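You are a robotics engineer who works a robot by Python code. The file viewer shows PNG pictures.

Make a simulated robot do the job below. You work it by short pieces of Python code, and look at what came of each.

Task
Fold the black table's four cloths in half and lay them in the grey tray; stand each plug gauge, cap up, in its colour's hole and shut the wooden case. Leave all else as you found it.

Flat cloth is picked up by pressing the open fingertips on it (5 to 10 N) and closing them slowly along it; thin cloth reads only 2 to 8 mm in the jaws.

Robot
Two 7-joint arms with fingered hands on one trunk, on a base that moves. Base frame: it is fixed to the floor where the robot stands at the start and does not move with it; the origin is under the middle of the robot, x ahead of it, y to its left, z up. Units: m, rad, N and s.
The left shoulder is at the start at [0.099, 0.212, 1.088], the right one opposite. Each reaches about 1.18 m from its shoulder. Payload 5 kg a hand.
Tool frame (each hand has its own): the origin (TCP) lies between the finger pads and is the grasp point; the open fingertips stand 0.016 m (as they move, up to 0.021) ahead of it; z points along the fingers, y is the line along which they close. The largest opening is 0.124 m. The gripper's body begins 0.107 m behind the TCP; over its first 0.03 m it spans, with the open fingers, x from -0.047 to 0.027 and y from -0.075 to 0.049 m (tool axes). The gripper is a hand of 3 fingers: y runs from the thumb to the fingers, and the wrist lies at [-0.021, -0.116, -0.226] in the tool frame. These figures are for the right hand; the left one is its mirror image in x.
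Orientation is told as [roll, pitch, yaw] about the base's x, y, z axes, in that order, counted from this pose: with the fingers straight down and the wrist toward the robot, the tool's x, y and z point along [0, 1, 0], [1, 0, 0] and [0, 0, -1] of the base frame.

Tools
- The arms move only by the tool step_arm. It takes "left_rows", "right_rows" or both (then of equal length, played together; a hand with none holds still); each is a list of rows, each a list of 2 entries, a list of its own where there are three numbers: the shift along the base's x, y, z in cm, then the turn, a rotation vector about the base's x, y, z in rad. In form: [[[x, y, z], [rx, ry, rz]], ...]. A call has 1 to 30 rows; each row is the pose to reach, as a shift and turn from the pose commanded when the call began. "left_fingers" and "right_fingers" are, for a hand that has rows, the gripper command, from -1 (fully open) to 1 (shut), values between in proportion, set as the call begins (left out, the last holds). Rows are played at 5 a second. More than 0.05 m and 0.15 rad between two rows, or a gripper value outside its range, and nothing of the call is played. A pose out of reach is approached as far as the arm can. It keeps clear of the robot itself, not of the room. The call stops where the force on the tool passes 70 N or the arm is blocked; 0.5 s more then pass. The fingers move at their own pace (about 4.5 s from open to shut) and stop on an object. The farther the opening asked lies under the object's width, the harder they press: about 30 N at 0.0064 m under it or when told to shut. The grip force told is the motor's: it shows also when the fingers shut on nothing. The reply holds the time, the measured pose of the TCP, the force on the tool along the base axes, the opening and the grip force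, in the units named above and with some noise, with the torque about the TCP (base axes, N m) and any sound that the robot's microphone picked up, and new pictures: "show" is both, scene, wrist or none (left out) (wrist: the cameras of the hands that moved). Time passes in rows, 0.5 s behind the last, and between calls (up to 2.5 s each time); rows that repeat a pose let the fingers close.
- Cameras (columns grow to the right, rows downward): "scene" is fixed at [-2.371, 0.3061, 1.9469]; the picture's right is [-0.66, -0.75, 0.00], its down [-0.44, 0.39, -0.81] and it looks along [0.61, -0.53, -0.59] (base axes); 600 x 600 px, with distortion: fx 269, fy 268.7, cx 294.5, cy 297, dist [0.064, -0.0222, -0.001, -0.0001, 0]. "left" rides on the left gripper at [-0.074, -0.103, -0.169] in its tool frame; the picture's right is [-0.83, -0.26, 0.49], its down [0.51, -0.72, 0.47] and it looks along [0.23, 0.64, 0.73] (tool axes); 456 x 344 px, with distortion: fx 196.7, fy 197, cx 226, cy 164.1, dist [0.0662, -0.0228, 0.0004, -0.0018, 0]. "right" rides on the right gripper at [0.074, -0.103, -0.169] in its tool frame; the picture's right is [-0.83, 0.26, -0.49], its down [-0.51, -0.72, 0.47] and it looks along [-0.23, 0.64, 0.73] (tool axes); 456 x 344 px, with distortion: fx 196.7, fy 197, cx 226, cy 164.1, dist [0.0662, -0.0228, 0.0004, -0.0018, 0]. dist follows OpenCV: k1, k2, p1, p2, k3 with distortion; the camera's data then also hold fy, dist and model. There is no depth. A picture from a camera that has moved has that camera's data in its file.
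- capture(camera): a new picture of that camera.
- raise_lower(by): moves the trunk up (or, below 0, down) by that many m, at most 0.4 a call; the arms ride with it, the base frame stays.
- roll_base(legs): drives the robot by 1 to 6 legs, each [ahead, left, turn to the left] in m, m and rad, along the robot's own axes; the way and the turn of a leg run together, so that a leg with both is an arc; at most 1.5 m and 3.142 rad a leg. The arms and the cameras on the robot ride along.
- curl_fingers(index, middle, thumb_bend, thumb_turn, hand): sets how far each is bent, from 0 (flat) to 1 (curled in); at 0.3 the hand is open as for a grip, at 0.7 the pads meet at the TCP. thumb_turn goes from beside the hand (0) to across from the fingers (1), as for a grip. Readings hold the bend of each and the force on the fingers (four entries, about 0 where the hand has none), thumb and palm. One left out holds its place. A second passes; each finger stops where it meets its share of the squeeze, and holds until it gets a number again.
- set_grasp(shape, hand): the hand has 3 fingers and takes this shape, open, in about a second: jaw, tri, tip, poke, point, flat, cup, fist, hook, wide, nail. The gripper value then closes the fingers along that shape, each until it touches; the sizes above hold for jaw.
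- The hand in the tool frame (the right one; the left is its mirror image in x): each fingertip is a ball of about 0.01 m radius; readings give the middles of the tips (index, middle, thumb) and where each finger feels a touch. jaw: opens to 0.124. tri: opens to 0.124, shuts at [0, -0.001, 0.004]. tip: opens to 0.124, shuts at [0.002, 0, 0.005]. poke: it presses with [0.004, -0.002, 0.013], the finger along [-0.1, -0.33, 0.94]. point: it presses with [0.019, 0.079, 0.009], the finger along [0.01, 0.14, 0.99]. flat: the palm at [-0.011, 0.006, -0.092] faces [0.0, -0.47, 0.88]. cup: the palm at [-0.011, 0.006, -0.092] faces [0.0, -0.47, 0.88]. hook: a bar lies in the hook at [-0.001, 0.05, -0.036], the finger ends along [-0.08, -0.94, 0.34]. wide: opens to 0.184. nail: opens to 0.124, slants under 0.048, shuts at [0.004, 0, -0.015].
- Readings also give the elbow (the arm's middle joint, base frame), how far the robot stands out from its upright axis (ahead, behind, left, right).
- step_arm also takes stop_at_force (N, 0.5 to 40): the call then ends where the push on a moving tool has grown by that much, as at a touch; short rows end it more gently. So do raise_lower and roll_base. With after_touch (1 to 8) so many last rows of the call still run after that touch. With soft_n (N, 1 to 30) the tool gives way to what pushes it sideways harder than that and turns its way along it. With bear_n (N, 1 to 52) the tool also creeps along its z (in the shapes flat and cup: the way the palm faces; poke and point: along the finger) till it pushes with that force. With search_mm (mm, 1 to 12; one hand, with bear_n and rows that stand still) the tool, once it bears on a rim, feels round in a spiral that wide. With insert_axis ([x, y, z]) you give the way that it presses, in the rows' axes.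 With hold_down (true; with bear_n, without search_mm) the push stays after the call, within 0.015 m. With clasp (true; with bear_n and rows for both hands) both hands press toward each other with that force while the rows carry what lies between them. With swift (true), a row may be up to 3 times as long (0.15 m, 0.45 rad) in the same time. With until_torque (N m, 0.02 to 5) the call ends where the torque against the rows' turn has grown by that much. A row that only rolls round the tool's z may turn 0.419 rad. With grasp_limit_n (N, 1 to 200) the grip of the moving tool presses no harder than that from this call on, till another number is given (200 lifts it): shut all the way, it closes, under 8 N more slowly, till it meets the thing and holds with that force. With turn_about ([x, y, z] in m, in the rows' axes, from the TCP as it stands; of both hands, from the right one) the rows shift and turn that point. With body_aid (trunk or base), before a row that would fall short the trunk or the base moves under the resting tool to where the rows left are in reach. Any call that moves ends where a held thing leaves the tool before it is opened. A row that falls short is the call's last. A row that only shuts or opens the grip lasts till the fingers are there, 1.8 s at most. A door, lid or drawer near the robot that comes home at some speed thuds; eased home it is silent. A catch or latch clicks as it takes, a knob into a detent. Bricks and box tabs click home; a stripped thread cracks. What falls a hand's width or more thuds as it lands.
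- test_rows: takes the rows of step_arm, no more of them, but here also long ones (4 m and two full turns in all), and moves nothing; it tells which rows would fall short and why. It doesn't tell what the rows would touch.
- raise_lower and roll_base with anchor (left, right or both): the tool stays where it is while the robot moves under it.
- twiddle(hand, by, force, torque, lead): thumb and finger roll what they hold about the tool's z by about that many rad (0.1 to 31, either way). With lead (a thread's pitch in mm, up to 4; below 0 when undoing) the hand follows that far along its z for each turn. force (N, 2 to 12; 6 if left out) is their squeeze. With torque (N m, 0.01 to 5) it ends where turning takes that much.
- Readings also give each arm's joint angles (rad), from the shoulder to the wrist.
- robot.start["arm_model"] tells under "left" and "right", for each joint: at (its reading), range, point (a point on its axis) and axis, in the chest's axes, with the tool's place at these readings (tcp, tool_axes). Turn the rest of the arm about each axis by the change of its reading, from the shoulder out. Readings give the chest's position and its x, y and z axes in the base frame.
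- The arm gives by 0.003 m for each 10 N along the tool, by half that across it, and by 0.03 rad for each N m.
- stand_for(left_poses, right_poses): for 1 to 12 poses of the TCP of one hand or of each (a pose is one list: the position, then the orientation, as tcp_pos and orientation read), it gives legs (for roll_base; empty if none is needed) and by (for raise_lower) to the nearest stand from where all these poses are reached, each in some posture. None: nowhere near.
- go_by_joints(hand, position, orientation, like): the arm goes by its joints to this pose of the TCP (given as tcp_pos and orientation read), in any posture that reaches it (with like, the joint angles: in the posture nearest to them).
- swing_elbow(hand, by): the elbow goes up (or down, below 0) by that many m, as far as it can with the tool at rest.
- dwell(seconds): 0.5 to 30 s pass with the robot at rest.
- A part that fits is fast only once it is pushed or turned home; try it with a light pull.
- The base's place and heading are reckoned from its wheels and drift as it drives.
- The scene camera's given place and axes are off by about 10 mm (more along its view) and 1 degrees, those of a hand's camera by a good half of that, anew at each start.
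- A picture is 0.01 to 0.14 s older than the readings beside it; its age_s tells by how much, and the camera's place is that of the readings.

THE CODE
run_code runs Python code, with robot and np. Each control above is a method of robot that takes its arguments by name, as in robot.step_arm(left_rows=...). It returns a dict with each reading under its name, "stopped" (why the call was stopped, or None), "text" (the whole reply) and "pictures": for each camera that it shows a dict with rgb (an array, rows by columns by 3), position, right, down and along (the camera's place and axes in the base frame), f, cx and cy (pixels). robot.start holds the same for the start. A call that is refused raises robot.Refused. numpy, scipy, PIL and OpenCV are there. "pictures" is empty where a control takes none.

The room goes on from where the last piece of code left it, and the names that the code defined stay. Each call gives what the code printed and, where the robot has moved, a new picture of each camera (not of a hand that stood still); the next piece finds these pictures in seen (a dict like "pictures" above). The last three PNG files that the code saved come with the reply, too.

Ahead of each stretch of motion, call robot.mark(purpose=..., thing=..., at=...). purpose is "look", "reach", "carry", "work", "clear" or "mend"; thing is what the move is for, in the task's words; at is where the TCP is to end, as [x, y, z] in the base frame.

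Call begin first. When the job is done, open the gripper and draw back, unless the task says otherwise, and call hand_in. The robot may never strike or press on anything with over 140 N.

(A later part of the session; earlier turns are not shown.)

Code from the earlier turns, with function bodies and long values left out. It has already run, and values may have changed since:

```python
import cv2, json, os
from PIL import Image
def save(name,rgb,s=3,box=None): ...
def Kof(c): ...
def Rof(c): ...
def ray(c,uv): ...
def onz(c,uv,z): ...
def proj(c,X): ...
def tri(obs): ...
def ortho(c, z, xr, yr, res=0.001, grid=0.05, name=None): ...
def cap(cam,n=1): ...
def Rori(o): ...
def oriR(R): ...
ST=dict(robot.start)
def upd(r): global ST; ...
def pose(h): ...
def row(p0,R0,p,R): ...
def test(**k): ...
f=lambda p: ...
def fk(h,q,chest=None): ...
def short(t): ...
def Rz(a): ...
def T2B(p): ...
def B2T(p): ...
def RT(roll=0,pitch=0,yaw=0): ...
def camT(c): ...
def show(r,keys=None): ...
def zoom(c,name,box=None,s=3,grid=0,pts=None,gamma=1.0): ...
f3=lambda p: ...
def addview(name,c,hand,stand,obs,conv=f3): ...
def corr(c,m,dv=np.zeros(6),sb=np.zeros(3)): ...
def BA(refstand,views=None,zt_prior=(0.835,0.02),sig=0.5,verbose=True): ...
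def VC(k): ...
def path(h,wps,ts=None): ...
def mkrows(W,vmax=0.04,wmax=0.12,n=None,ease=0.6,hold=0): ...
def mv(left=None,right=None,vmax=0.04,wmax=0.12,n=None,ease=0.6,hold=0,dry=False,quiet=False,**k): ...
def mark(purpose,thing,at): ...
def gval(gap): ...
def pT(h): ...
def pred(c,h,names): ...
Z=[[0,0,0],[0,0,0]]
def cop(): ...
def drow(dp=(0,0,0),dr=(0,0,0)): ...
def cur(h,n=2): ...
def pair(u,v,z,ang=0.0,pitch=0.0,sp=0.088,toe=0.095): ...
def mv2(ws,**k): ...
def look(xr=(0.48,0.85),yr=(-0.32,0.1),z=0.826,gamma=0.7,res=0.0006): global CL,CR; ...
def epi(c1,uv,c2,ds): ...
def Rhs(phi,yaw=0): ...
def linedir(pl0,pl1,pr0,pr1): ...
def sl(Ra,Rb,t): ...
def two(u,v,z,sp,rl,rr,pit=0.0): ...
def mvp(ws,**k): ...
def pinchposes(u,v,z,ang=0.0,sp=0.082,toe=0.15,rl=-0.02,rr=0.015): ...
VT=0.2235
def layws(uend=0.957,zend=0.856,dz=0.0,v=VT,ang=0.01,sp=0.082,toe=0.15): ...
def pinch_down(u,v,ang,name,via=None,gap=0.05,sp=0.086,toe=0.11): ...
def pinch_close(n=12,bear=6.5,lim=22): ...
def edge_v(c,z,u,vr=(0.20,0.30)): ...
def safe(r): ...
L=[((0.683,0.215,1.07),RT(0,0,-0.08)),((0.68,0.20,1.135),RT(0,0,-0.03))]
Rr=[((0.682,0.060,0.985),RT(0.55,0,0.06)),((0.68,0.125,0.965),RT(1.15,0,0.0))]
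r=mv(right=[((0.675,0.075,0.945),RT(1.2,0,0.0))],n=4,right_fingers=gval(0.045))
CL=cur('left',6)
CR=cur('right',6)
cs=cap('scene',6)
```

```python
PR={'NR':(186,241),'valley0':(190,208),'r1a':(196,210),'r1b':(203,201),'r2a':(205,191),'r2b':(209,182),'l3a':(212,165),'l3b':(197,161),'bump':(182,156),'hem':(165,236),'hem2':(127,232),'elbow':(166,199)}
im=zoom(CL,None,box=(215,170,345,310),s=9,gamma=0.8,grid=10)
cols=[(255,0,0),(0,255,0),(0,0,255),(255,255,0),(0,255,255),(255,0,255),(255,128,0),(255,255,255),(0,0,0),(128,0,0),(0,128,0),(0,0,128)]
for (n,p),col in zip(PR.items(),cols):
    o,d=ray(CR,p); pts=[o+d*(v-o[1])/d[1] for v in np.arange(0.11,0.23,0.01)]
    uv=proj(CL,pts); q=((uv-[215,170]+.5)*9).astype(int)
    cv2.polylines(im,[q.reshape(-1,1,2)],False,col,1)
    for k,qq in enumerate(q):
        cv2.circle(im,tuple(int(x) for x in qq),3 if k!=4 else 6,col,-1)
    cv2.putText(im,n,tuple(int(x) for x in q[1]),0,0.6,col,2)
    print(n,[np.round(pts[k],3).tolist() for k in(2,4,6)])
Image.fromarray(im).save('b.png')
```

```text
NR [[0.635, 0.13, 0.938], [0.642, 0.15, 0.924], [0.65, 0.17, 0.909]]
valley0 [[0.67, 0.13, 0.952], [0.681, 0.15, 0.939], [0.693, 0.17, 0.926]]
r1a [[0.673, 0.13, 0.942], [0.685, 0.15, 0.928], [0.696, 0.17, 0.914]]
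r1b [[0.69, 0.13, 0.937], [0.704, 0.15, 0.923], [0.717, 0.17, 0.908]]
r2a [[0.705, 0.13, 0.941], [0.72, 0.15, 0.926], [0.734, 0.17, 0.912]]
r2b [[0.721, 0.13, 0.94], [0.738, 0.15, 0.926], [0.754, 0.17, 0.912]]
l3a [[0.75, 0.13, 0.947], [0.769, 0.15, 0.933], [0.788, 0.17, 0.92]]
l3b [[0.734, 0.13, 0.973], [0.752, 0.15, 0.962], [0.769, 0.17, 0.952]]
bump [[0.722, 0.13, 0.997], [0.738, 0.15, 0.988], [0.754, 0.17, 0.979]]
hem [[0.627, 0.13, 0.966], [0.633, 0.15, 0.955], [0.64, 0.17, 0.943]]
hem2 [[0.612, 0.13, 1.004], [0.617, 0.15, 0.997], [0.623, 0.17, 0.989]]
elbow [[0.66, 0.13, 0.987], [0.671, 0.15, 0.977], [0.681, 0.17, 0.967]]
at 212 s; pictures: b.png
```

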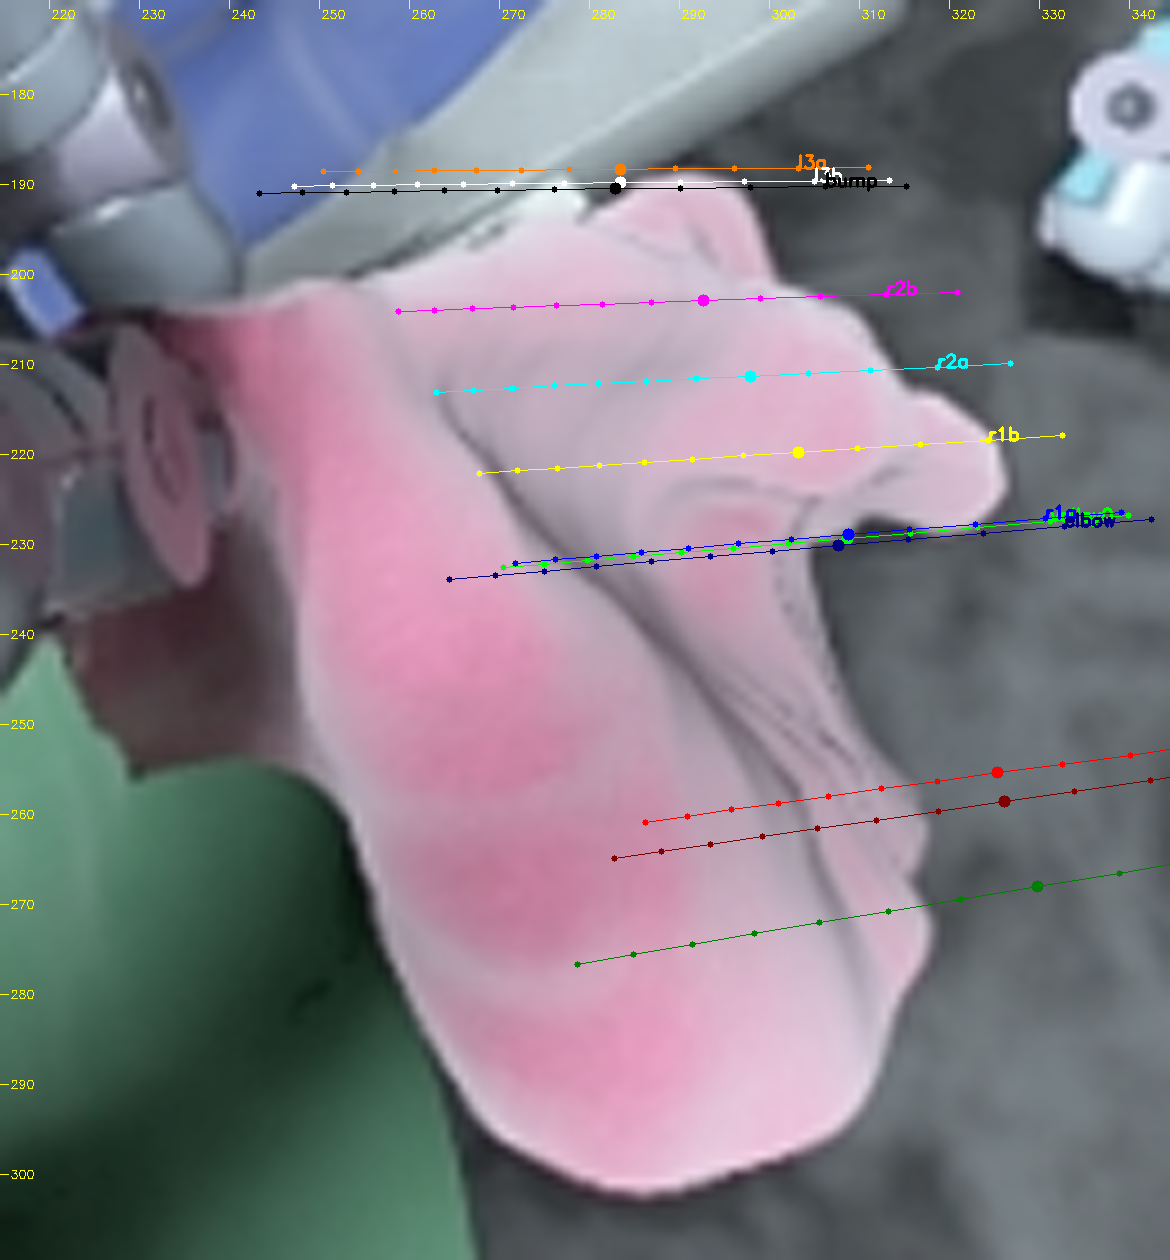

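```python
for n,a,b in [('far flank',(305,203),(172,166)),('near flank',(305,224),(160,188)),('front',(314,214),(168,178)),('far low',(312,209),(184,180))]:
    P,e=tri([(CL,a),(CR,b)]); print(n,P.round(4),np.round(e,4))
mark('mend','pink cloth: pinch its middle ridge with the right hand',(0.691,0.146,0.976))
R=RT(1.2,0,0.0)
r=mv(right=[((0.689,0.105,0.985),R),((0.691,0.146,0.976),R)],n=7,right_fingers=gval(0.047))
look(xr=(0.55,0.9),yr=(-0.05,0.35),res=0.0006)
```

```text
far flank [0.6989 0.1312 1.0004] [0.0011 0.0011]
near flank [0.6755 0.1476 0.9922] [0.0005 0.0005]
front [0.6809 0.1293 0.9976] [0.0013 0.0013]
far low [0.6937 0.1279 0.9787] [0.0003 0.0003]
t 214.0 stopped: None
left T [0.68   0.2003 1.1358] ori [-0.    -0.002 -0.029] F [ 0.   0.5 -0.3] gap 0.0002 grip 16.5 ff [0.1, 0.0, 0.0, 0.0, 0.1, 0.0] elbow [0.39 0.61 1.23]
right T [0.6911 0.1469 0.9763] ori [ 1.199 -0.002 -0.003] F [ 2.3 -0.4 -0.8] gap 0.045 grip 0.0 ff [0.1, 0.1, 0.0, 0.0, 0.0, 0.1] elbow [ 0.42 -0.46  0.88]
base T [-0.003  0.048] 0.0087
  > right joints allow a turn about the tool's z of: [1.745, -6.283]
at 214 s; pictures: scene, right, a.png, b.png, c.png
```

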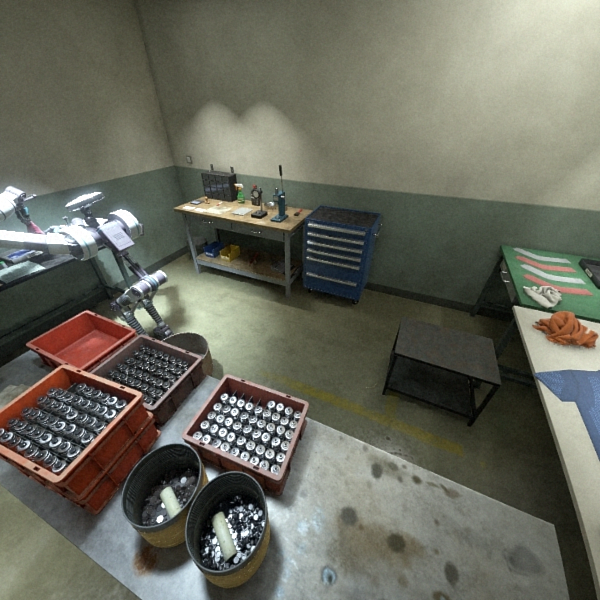

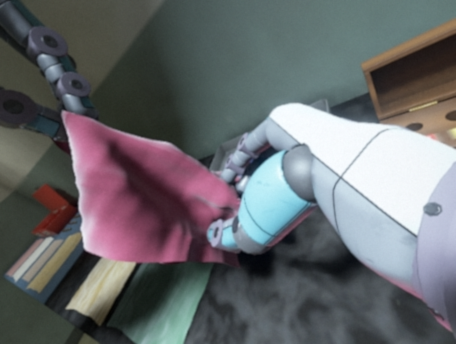

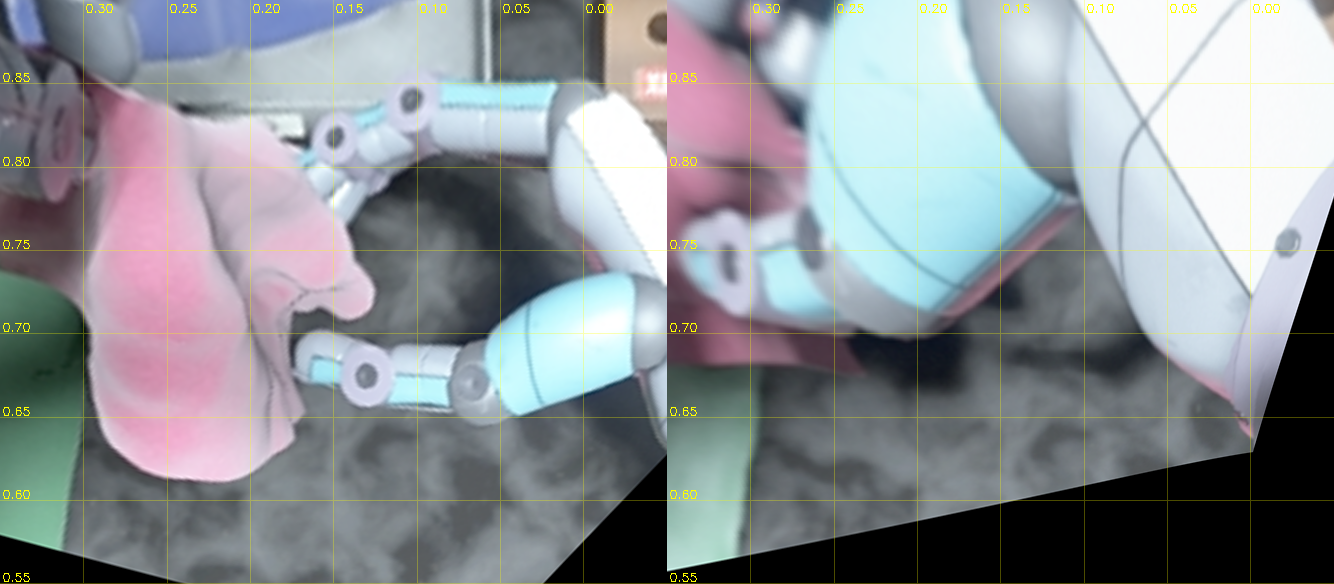

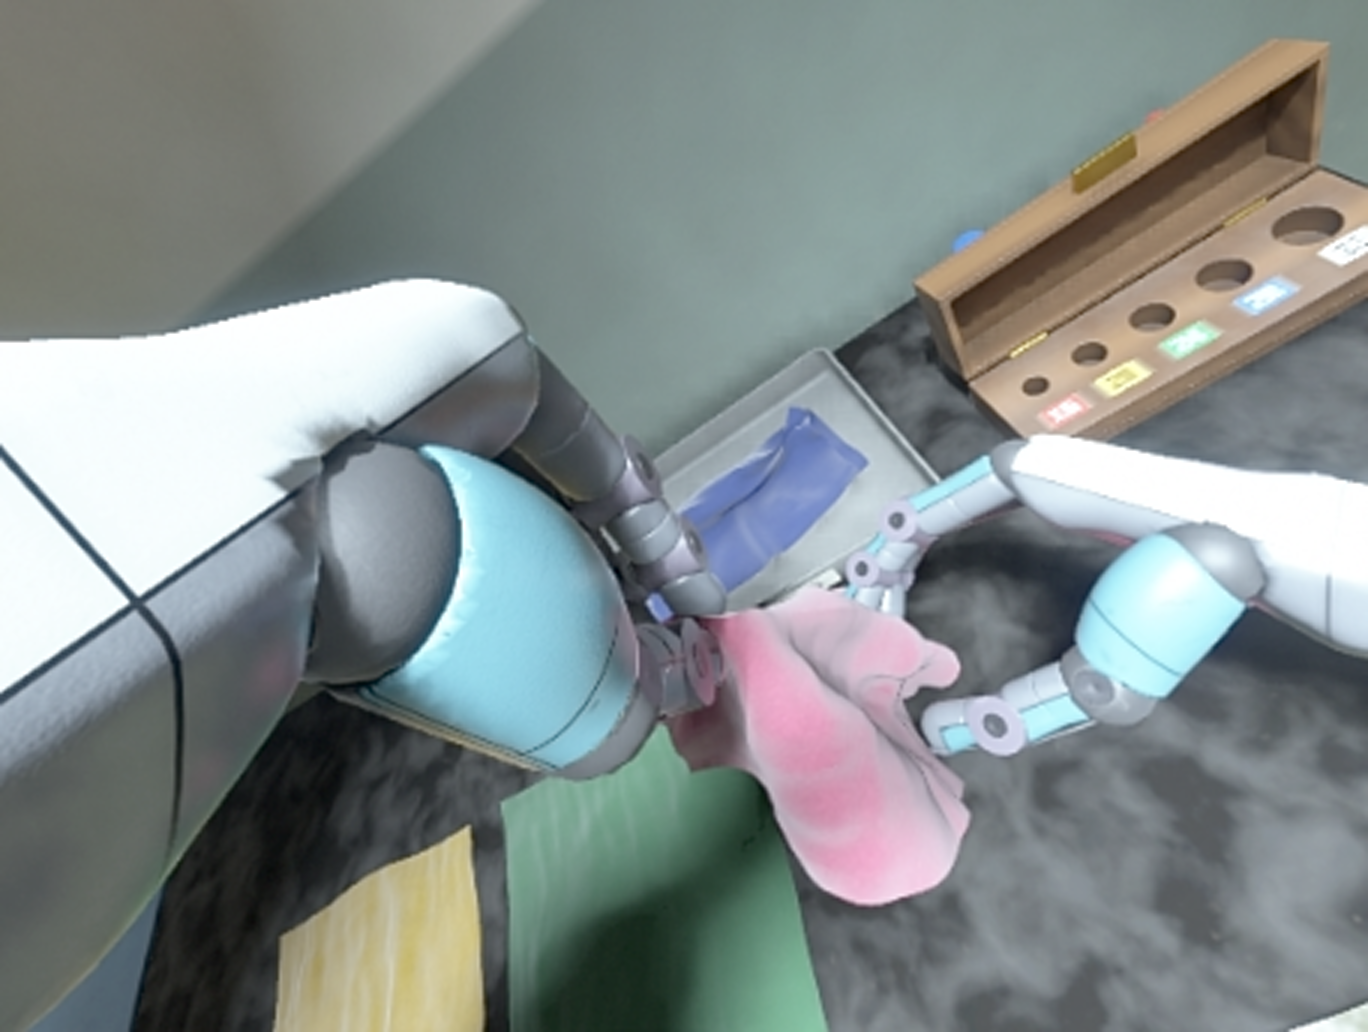

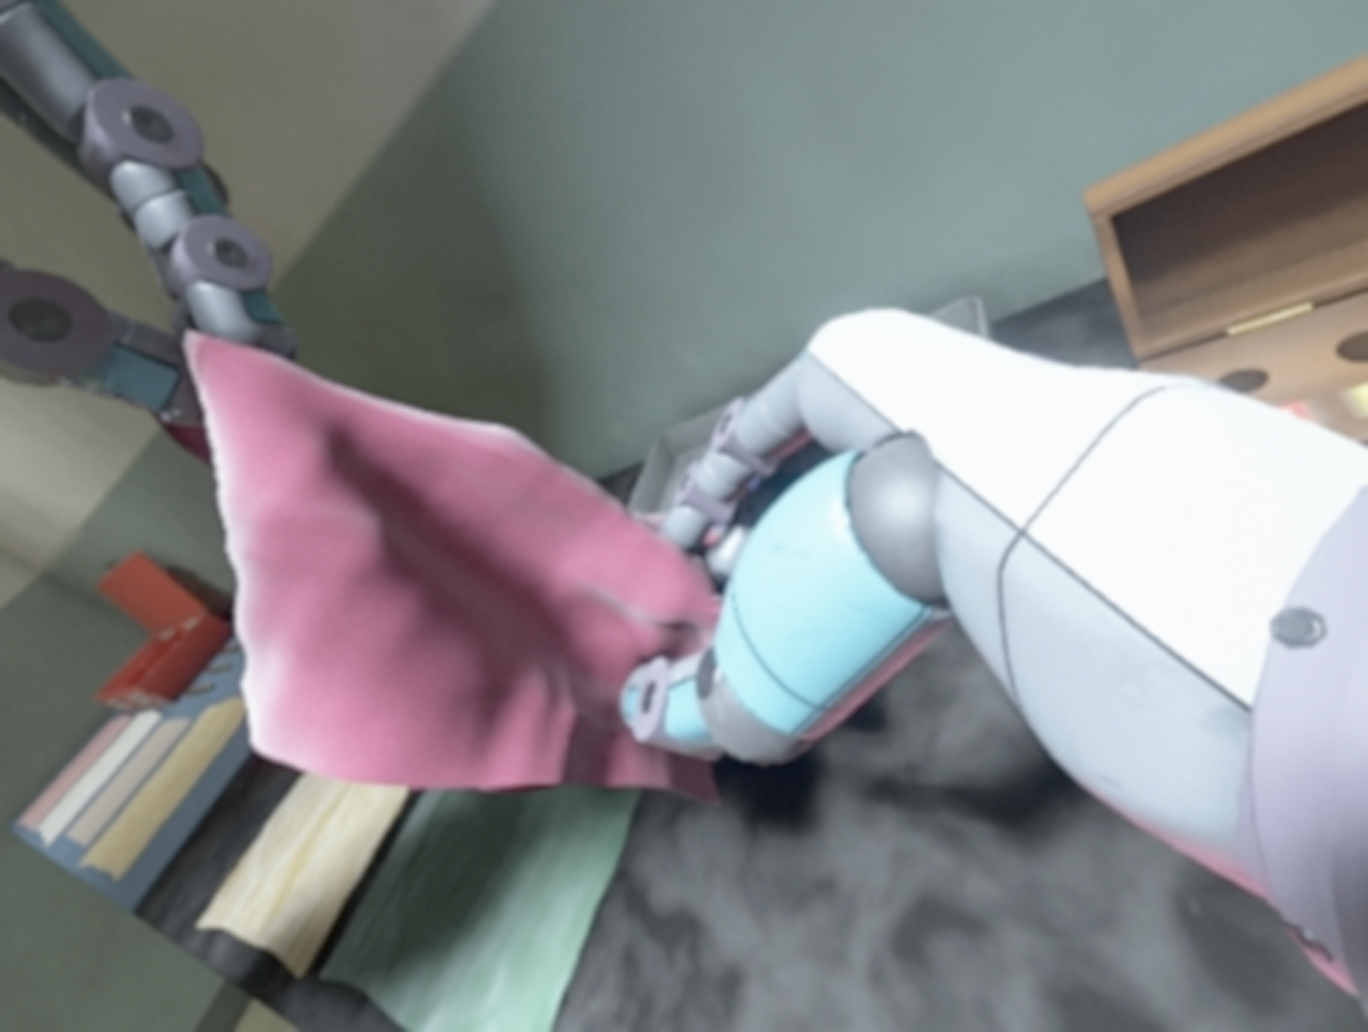

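```python
rows=[drow((-0.001*i,0.002*min(i,3),0)) for i in range(1,5)]+[drow((-0.004,0.006,0))]*7
r=robot.step_arm(right_rows=rows,right_fingers=1,grasp_limit_n=15); show(r); print(ST['right_fingertips'])
if ST['right_gripper_force']<10:
    r=robot.step_arm(right_rows=[Z]*2); show(r); print(ST['right_fingertips'])
look(xr=(0.55,0.9),yr=(-0.05,0.35),res=0.0006)
```

```text
t 217.2 stopped: None
left T [0.68   0.2003 1.1358] ori [-0.    -0.002 -0.029] F [ 0.1  0.5 -0.3] gap 0.0002 grip 15.5 ff [0.1, 0.0, 0.0, 0.0, 0.1, 0.0] elbow [0.39 0.61 1.23]
right T [0.6875 0.1526 0.9759] ori [ 1.199 -0.002  0.006] F [ 2.1 -0.1 -0.6] gap 0.0 grip 14.4 ff [0.1, 0.1, 0.0, 0.0, 0.1, 0.1] elbow [ 0.42 -0.45  0.88]
base T [-0.003  0.048] 0.0087
  > right joints allow a turn about the tool's z of: [1.745, -6.283]
[[0.0094, 0.0044, 0.0053], [-0.0151, 0.0011, 0.0045], [0.0002, -0.0104, 0.0036]]
at 218 s; pictures: scene, right, a.png, b.png, c.png
```

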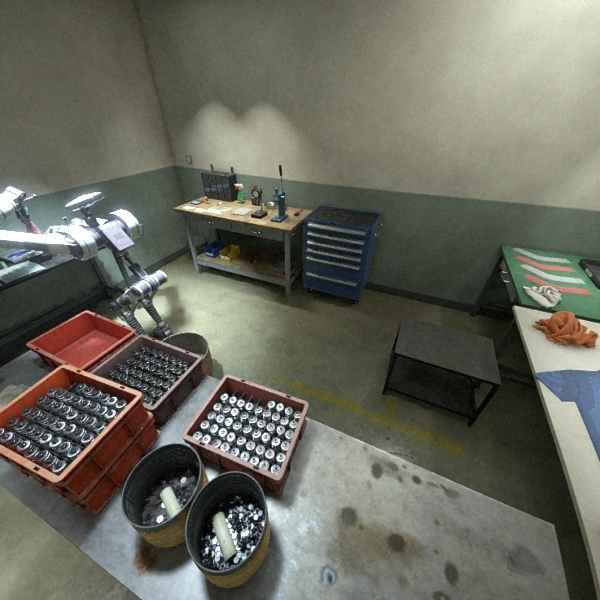

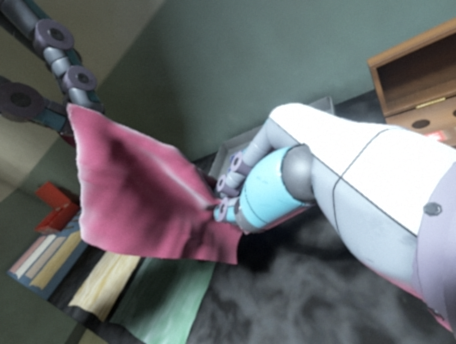

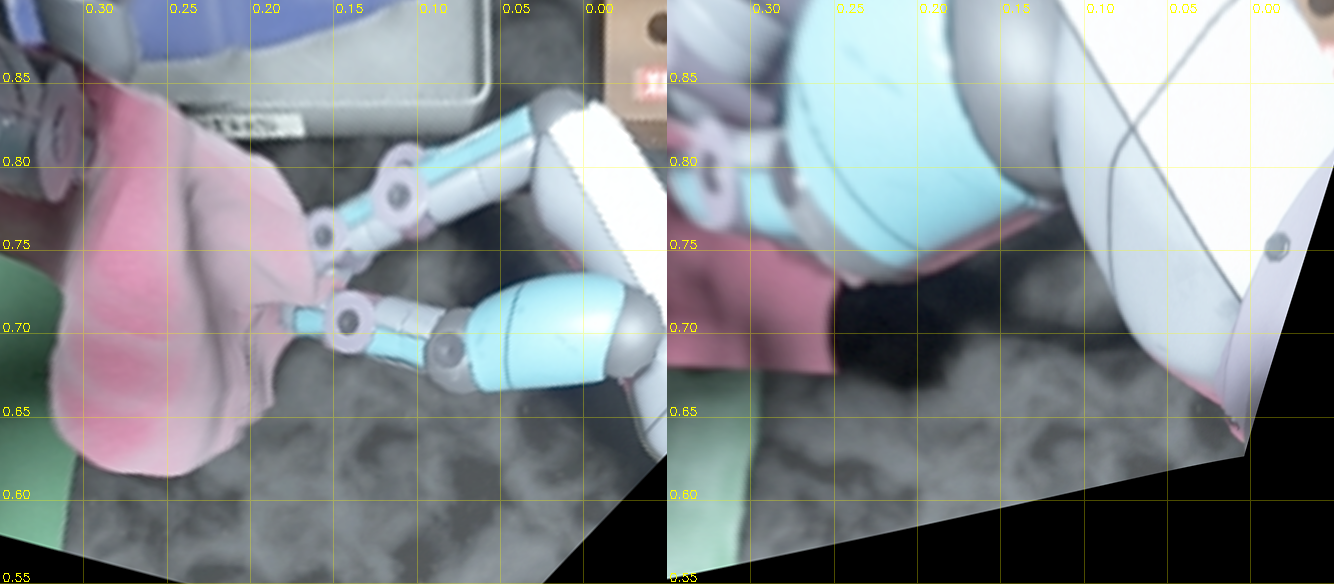

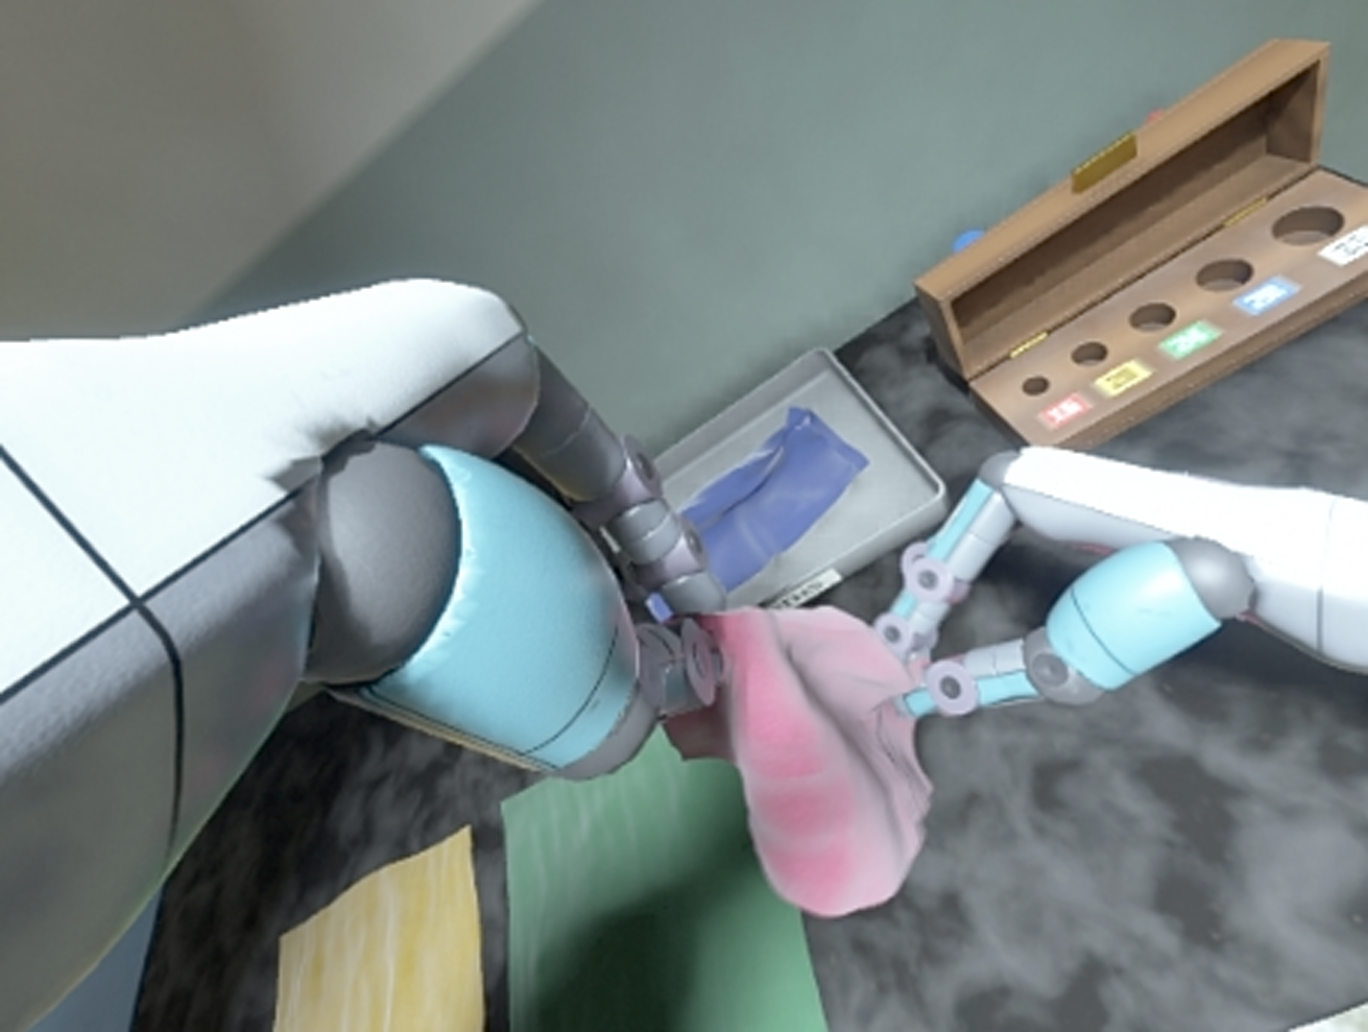

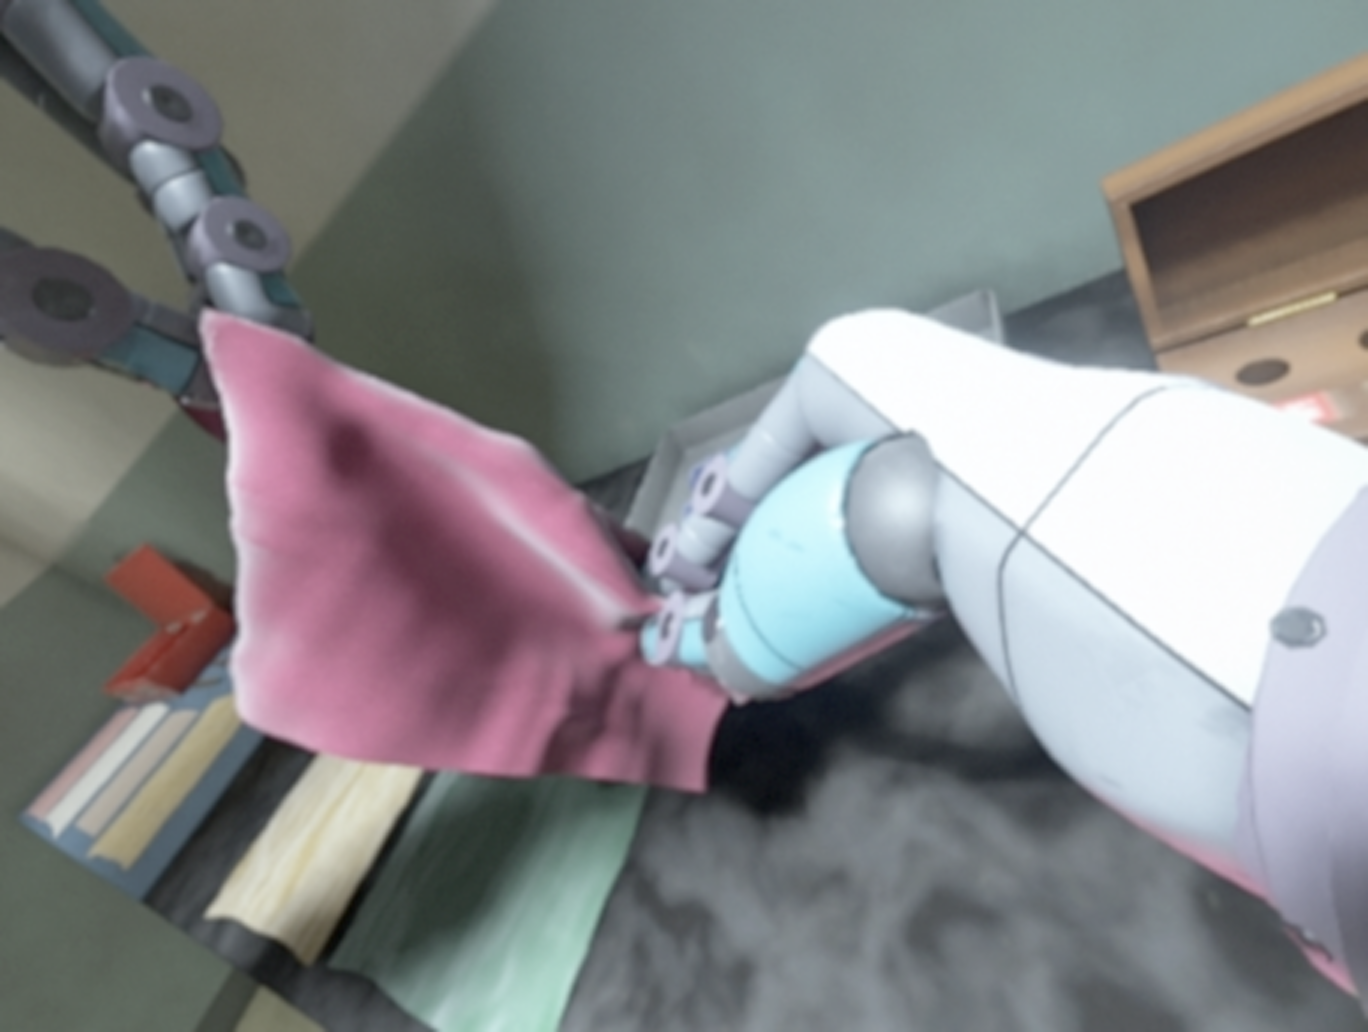

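```python
mark('carry','pink cloth to the grey tray',(0.745,VT+0.081,1.02))
pl,pr=pT('left'),pT('right'); c0=(pl+pr)/2; c1=np.array([0.745,VT,1.02]); a0=np.arctan2(pl[2]-pr[2],pl[1]-pr[1])
L=[];Rr=[]
for t in (0.25,0.5,0.75,1.0):
    c=c0+(c1-c0)*t; a=a0*(1-t); s=0.0832+(0.0815-0.0832)*t
    d=np.array([(pl[0]-pr[0])/2*(1-t),s*np.cos(a),s*np.sin(a)])
    L.append((c+d,RT(-0.03*t,0,-0.03-0.09*t))); Rr.append((c-d,RT(1.2*(1-t)+0.03*t,0,0.12*t)))
r=mv(left=L,right=Rr,wmax=0.13); safe(r)
look(xr=(0.6,1.05),yr=(0.0,0.42),res=0.0007)
```

```text
t 220.6 stopped: None
left T [0.7448 0.3047 1.0195] ori [-0.024  0.002 -0.12 ] F [0.2 0.5 0.2] gap 0.0002 grip 15.5 ff [0.1, 0.1, 0.0, 0.0, 0.0, 0.1] elbow [0.34 0.67 1.15]
right T [0.7444 0.1412 1.0206] ori [ 0.03  -0.005  0.116] F [-0.   0.4 -0.1] gap 0.0 grip 15.1 ff [0.0, 0.0, 0.0, 0.0, 0.1, 0.0] elbow [ 0.55 -0.32  1.13]
base T [-0.003  0.048] 0.0087
  > left joints allow a turn about the tool's z of: [3.491, -2.618]
  > right joints allow a turn about the tool's z of: [2.443, -3.84]
at 221 s; pictures: scene, right, left, a.png, b.png, c.png
```

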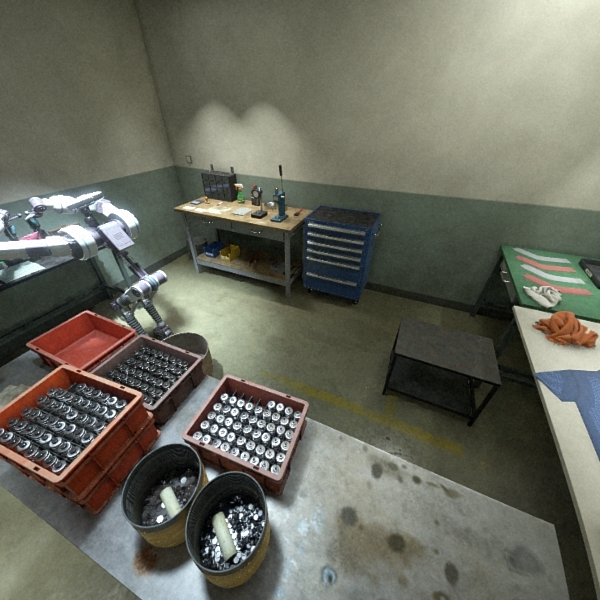

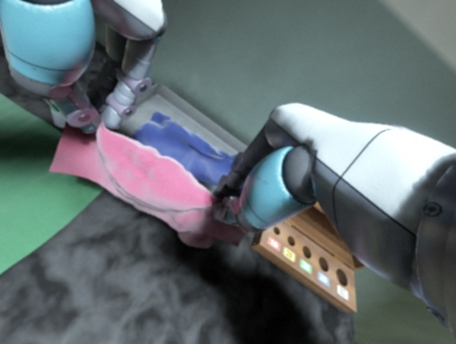

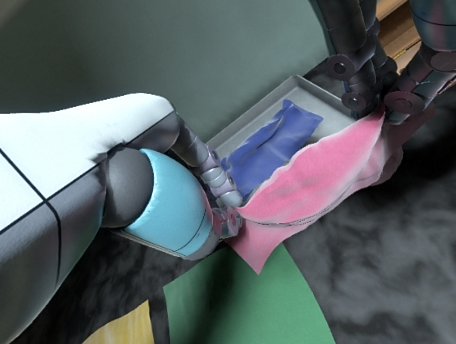

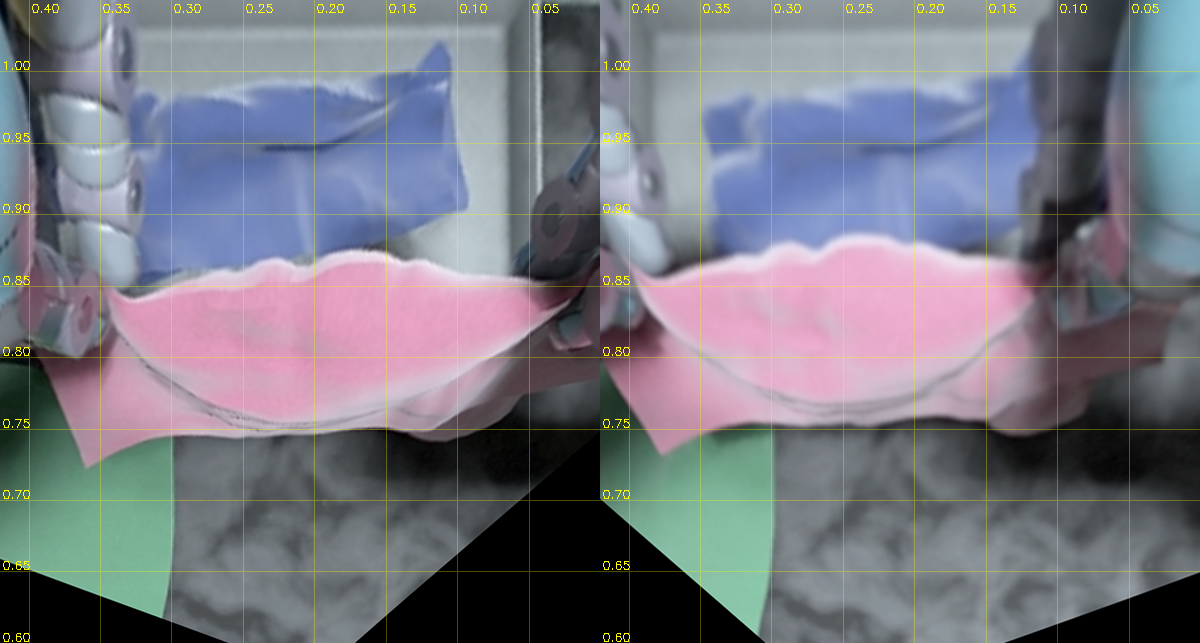

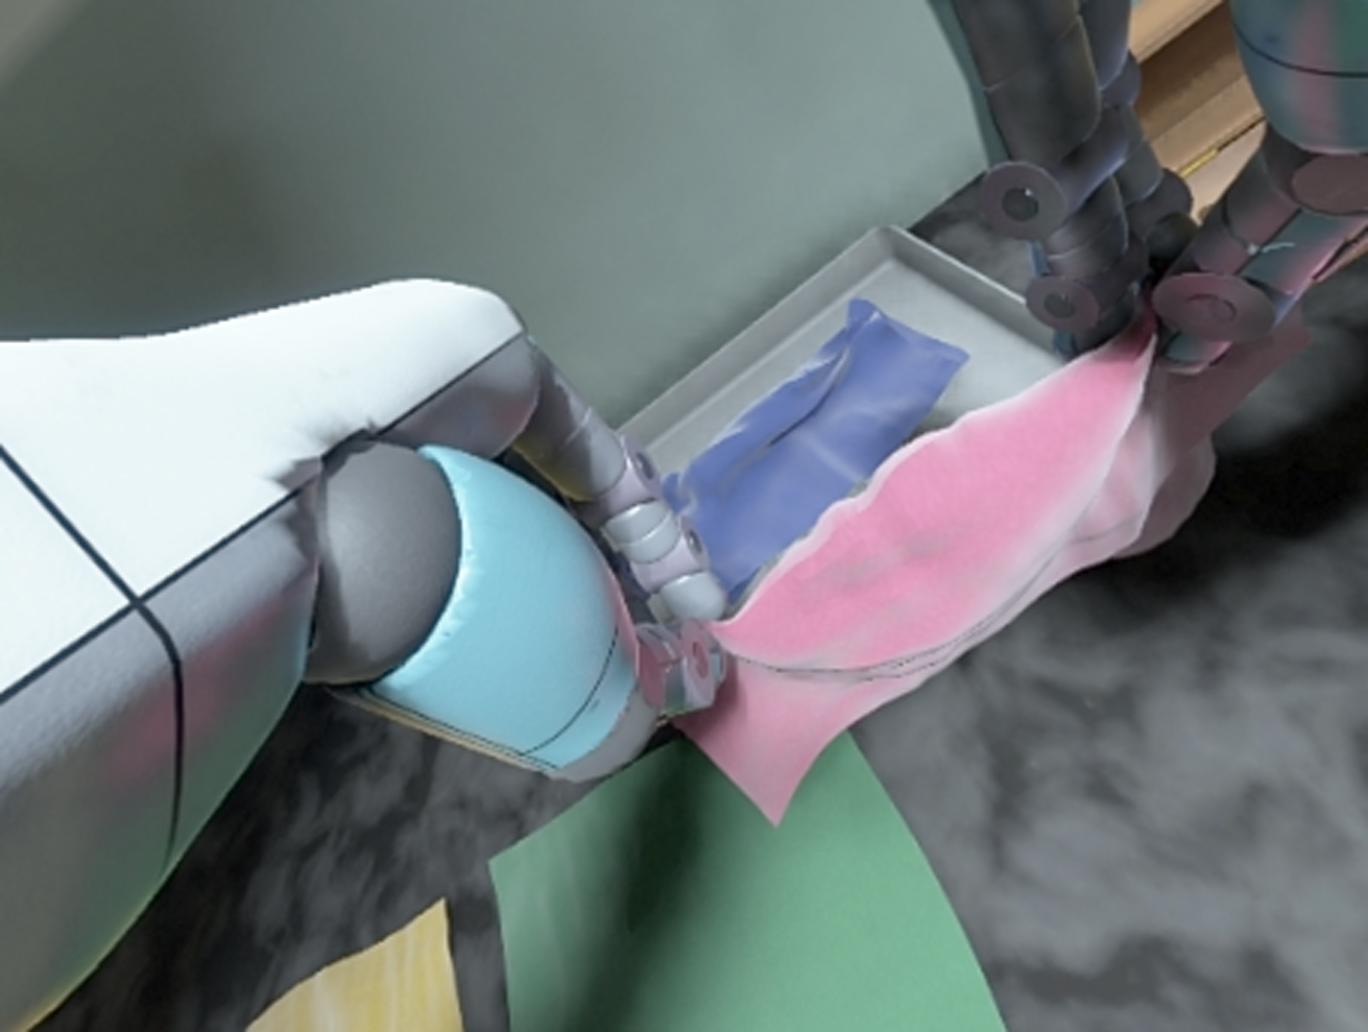

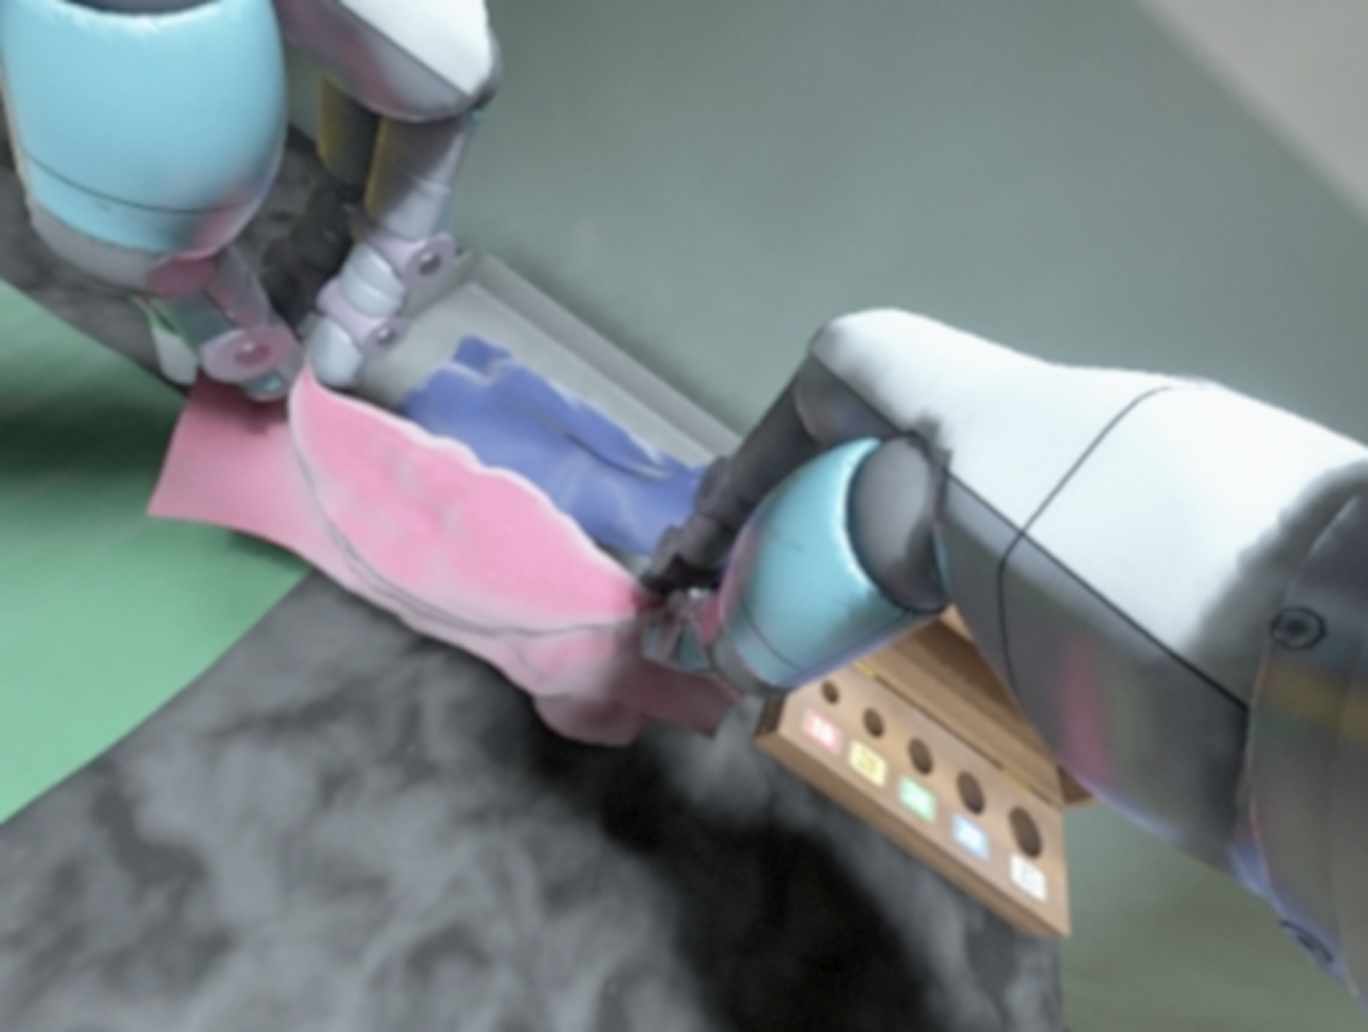

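```python
for n,a,b in [('NL',(778,826),(148,513)),('NR',(1308,343),(713,737)),('notch',(862,490),(478,463)),('peak',(915,440),(520,472)),('bulge',(1190,520),(620,742))]:
    P,e=tri([(CL,f3(a)),(CR,f3(b))]); print(n,P.round(4),np.round(e,4))
CL=cur('left',6); CR=cur('right',6)
zoom(CL,'b.png',box=(200,80,456,290),s=5,gamma=0.7); zoom(CR,'c.png',box=(30,100,270,260),s=6,gamma=0.7)
cs=cap('scene',6); zoom(cs,'a.png',box=(0,195,90,275),s=12,gamma=0.8)
```

```text
NL [0.6979 0.3232 0.9412] [0.0012 0.0012]
NR [0.7313 0.0913 0.9659] [0.0014 0.0014]
notch [0.7357 0.232  1.0338] [0.0003 0.0003]
peak [0.7267 0.2175 1.0545] [0.001 0.001]
bulge [0.7478 0.0956 0.838 ] [0.0089 0.0089]
at 221 s; pictures: b.png, c.png, a.png
```

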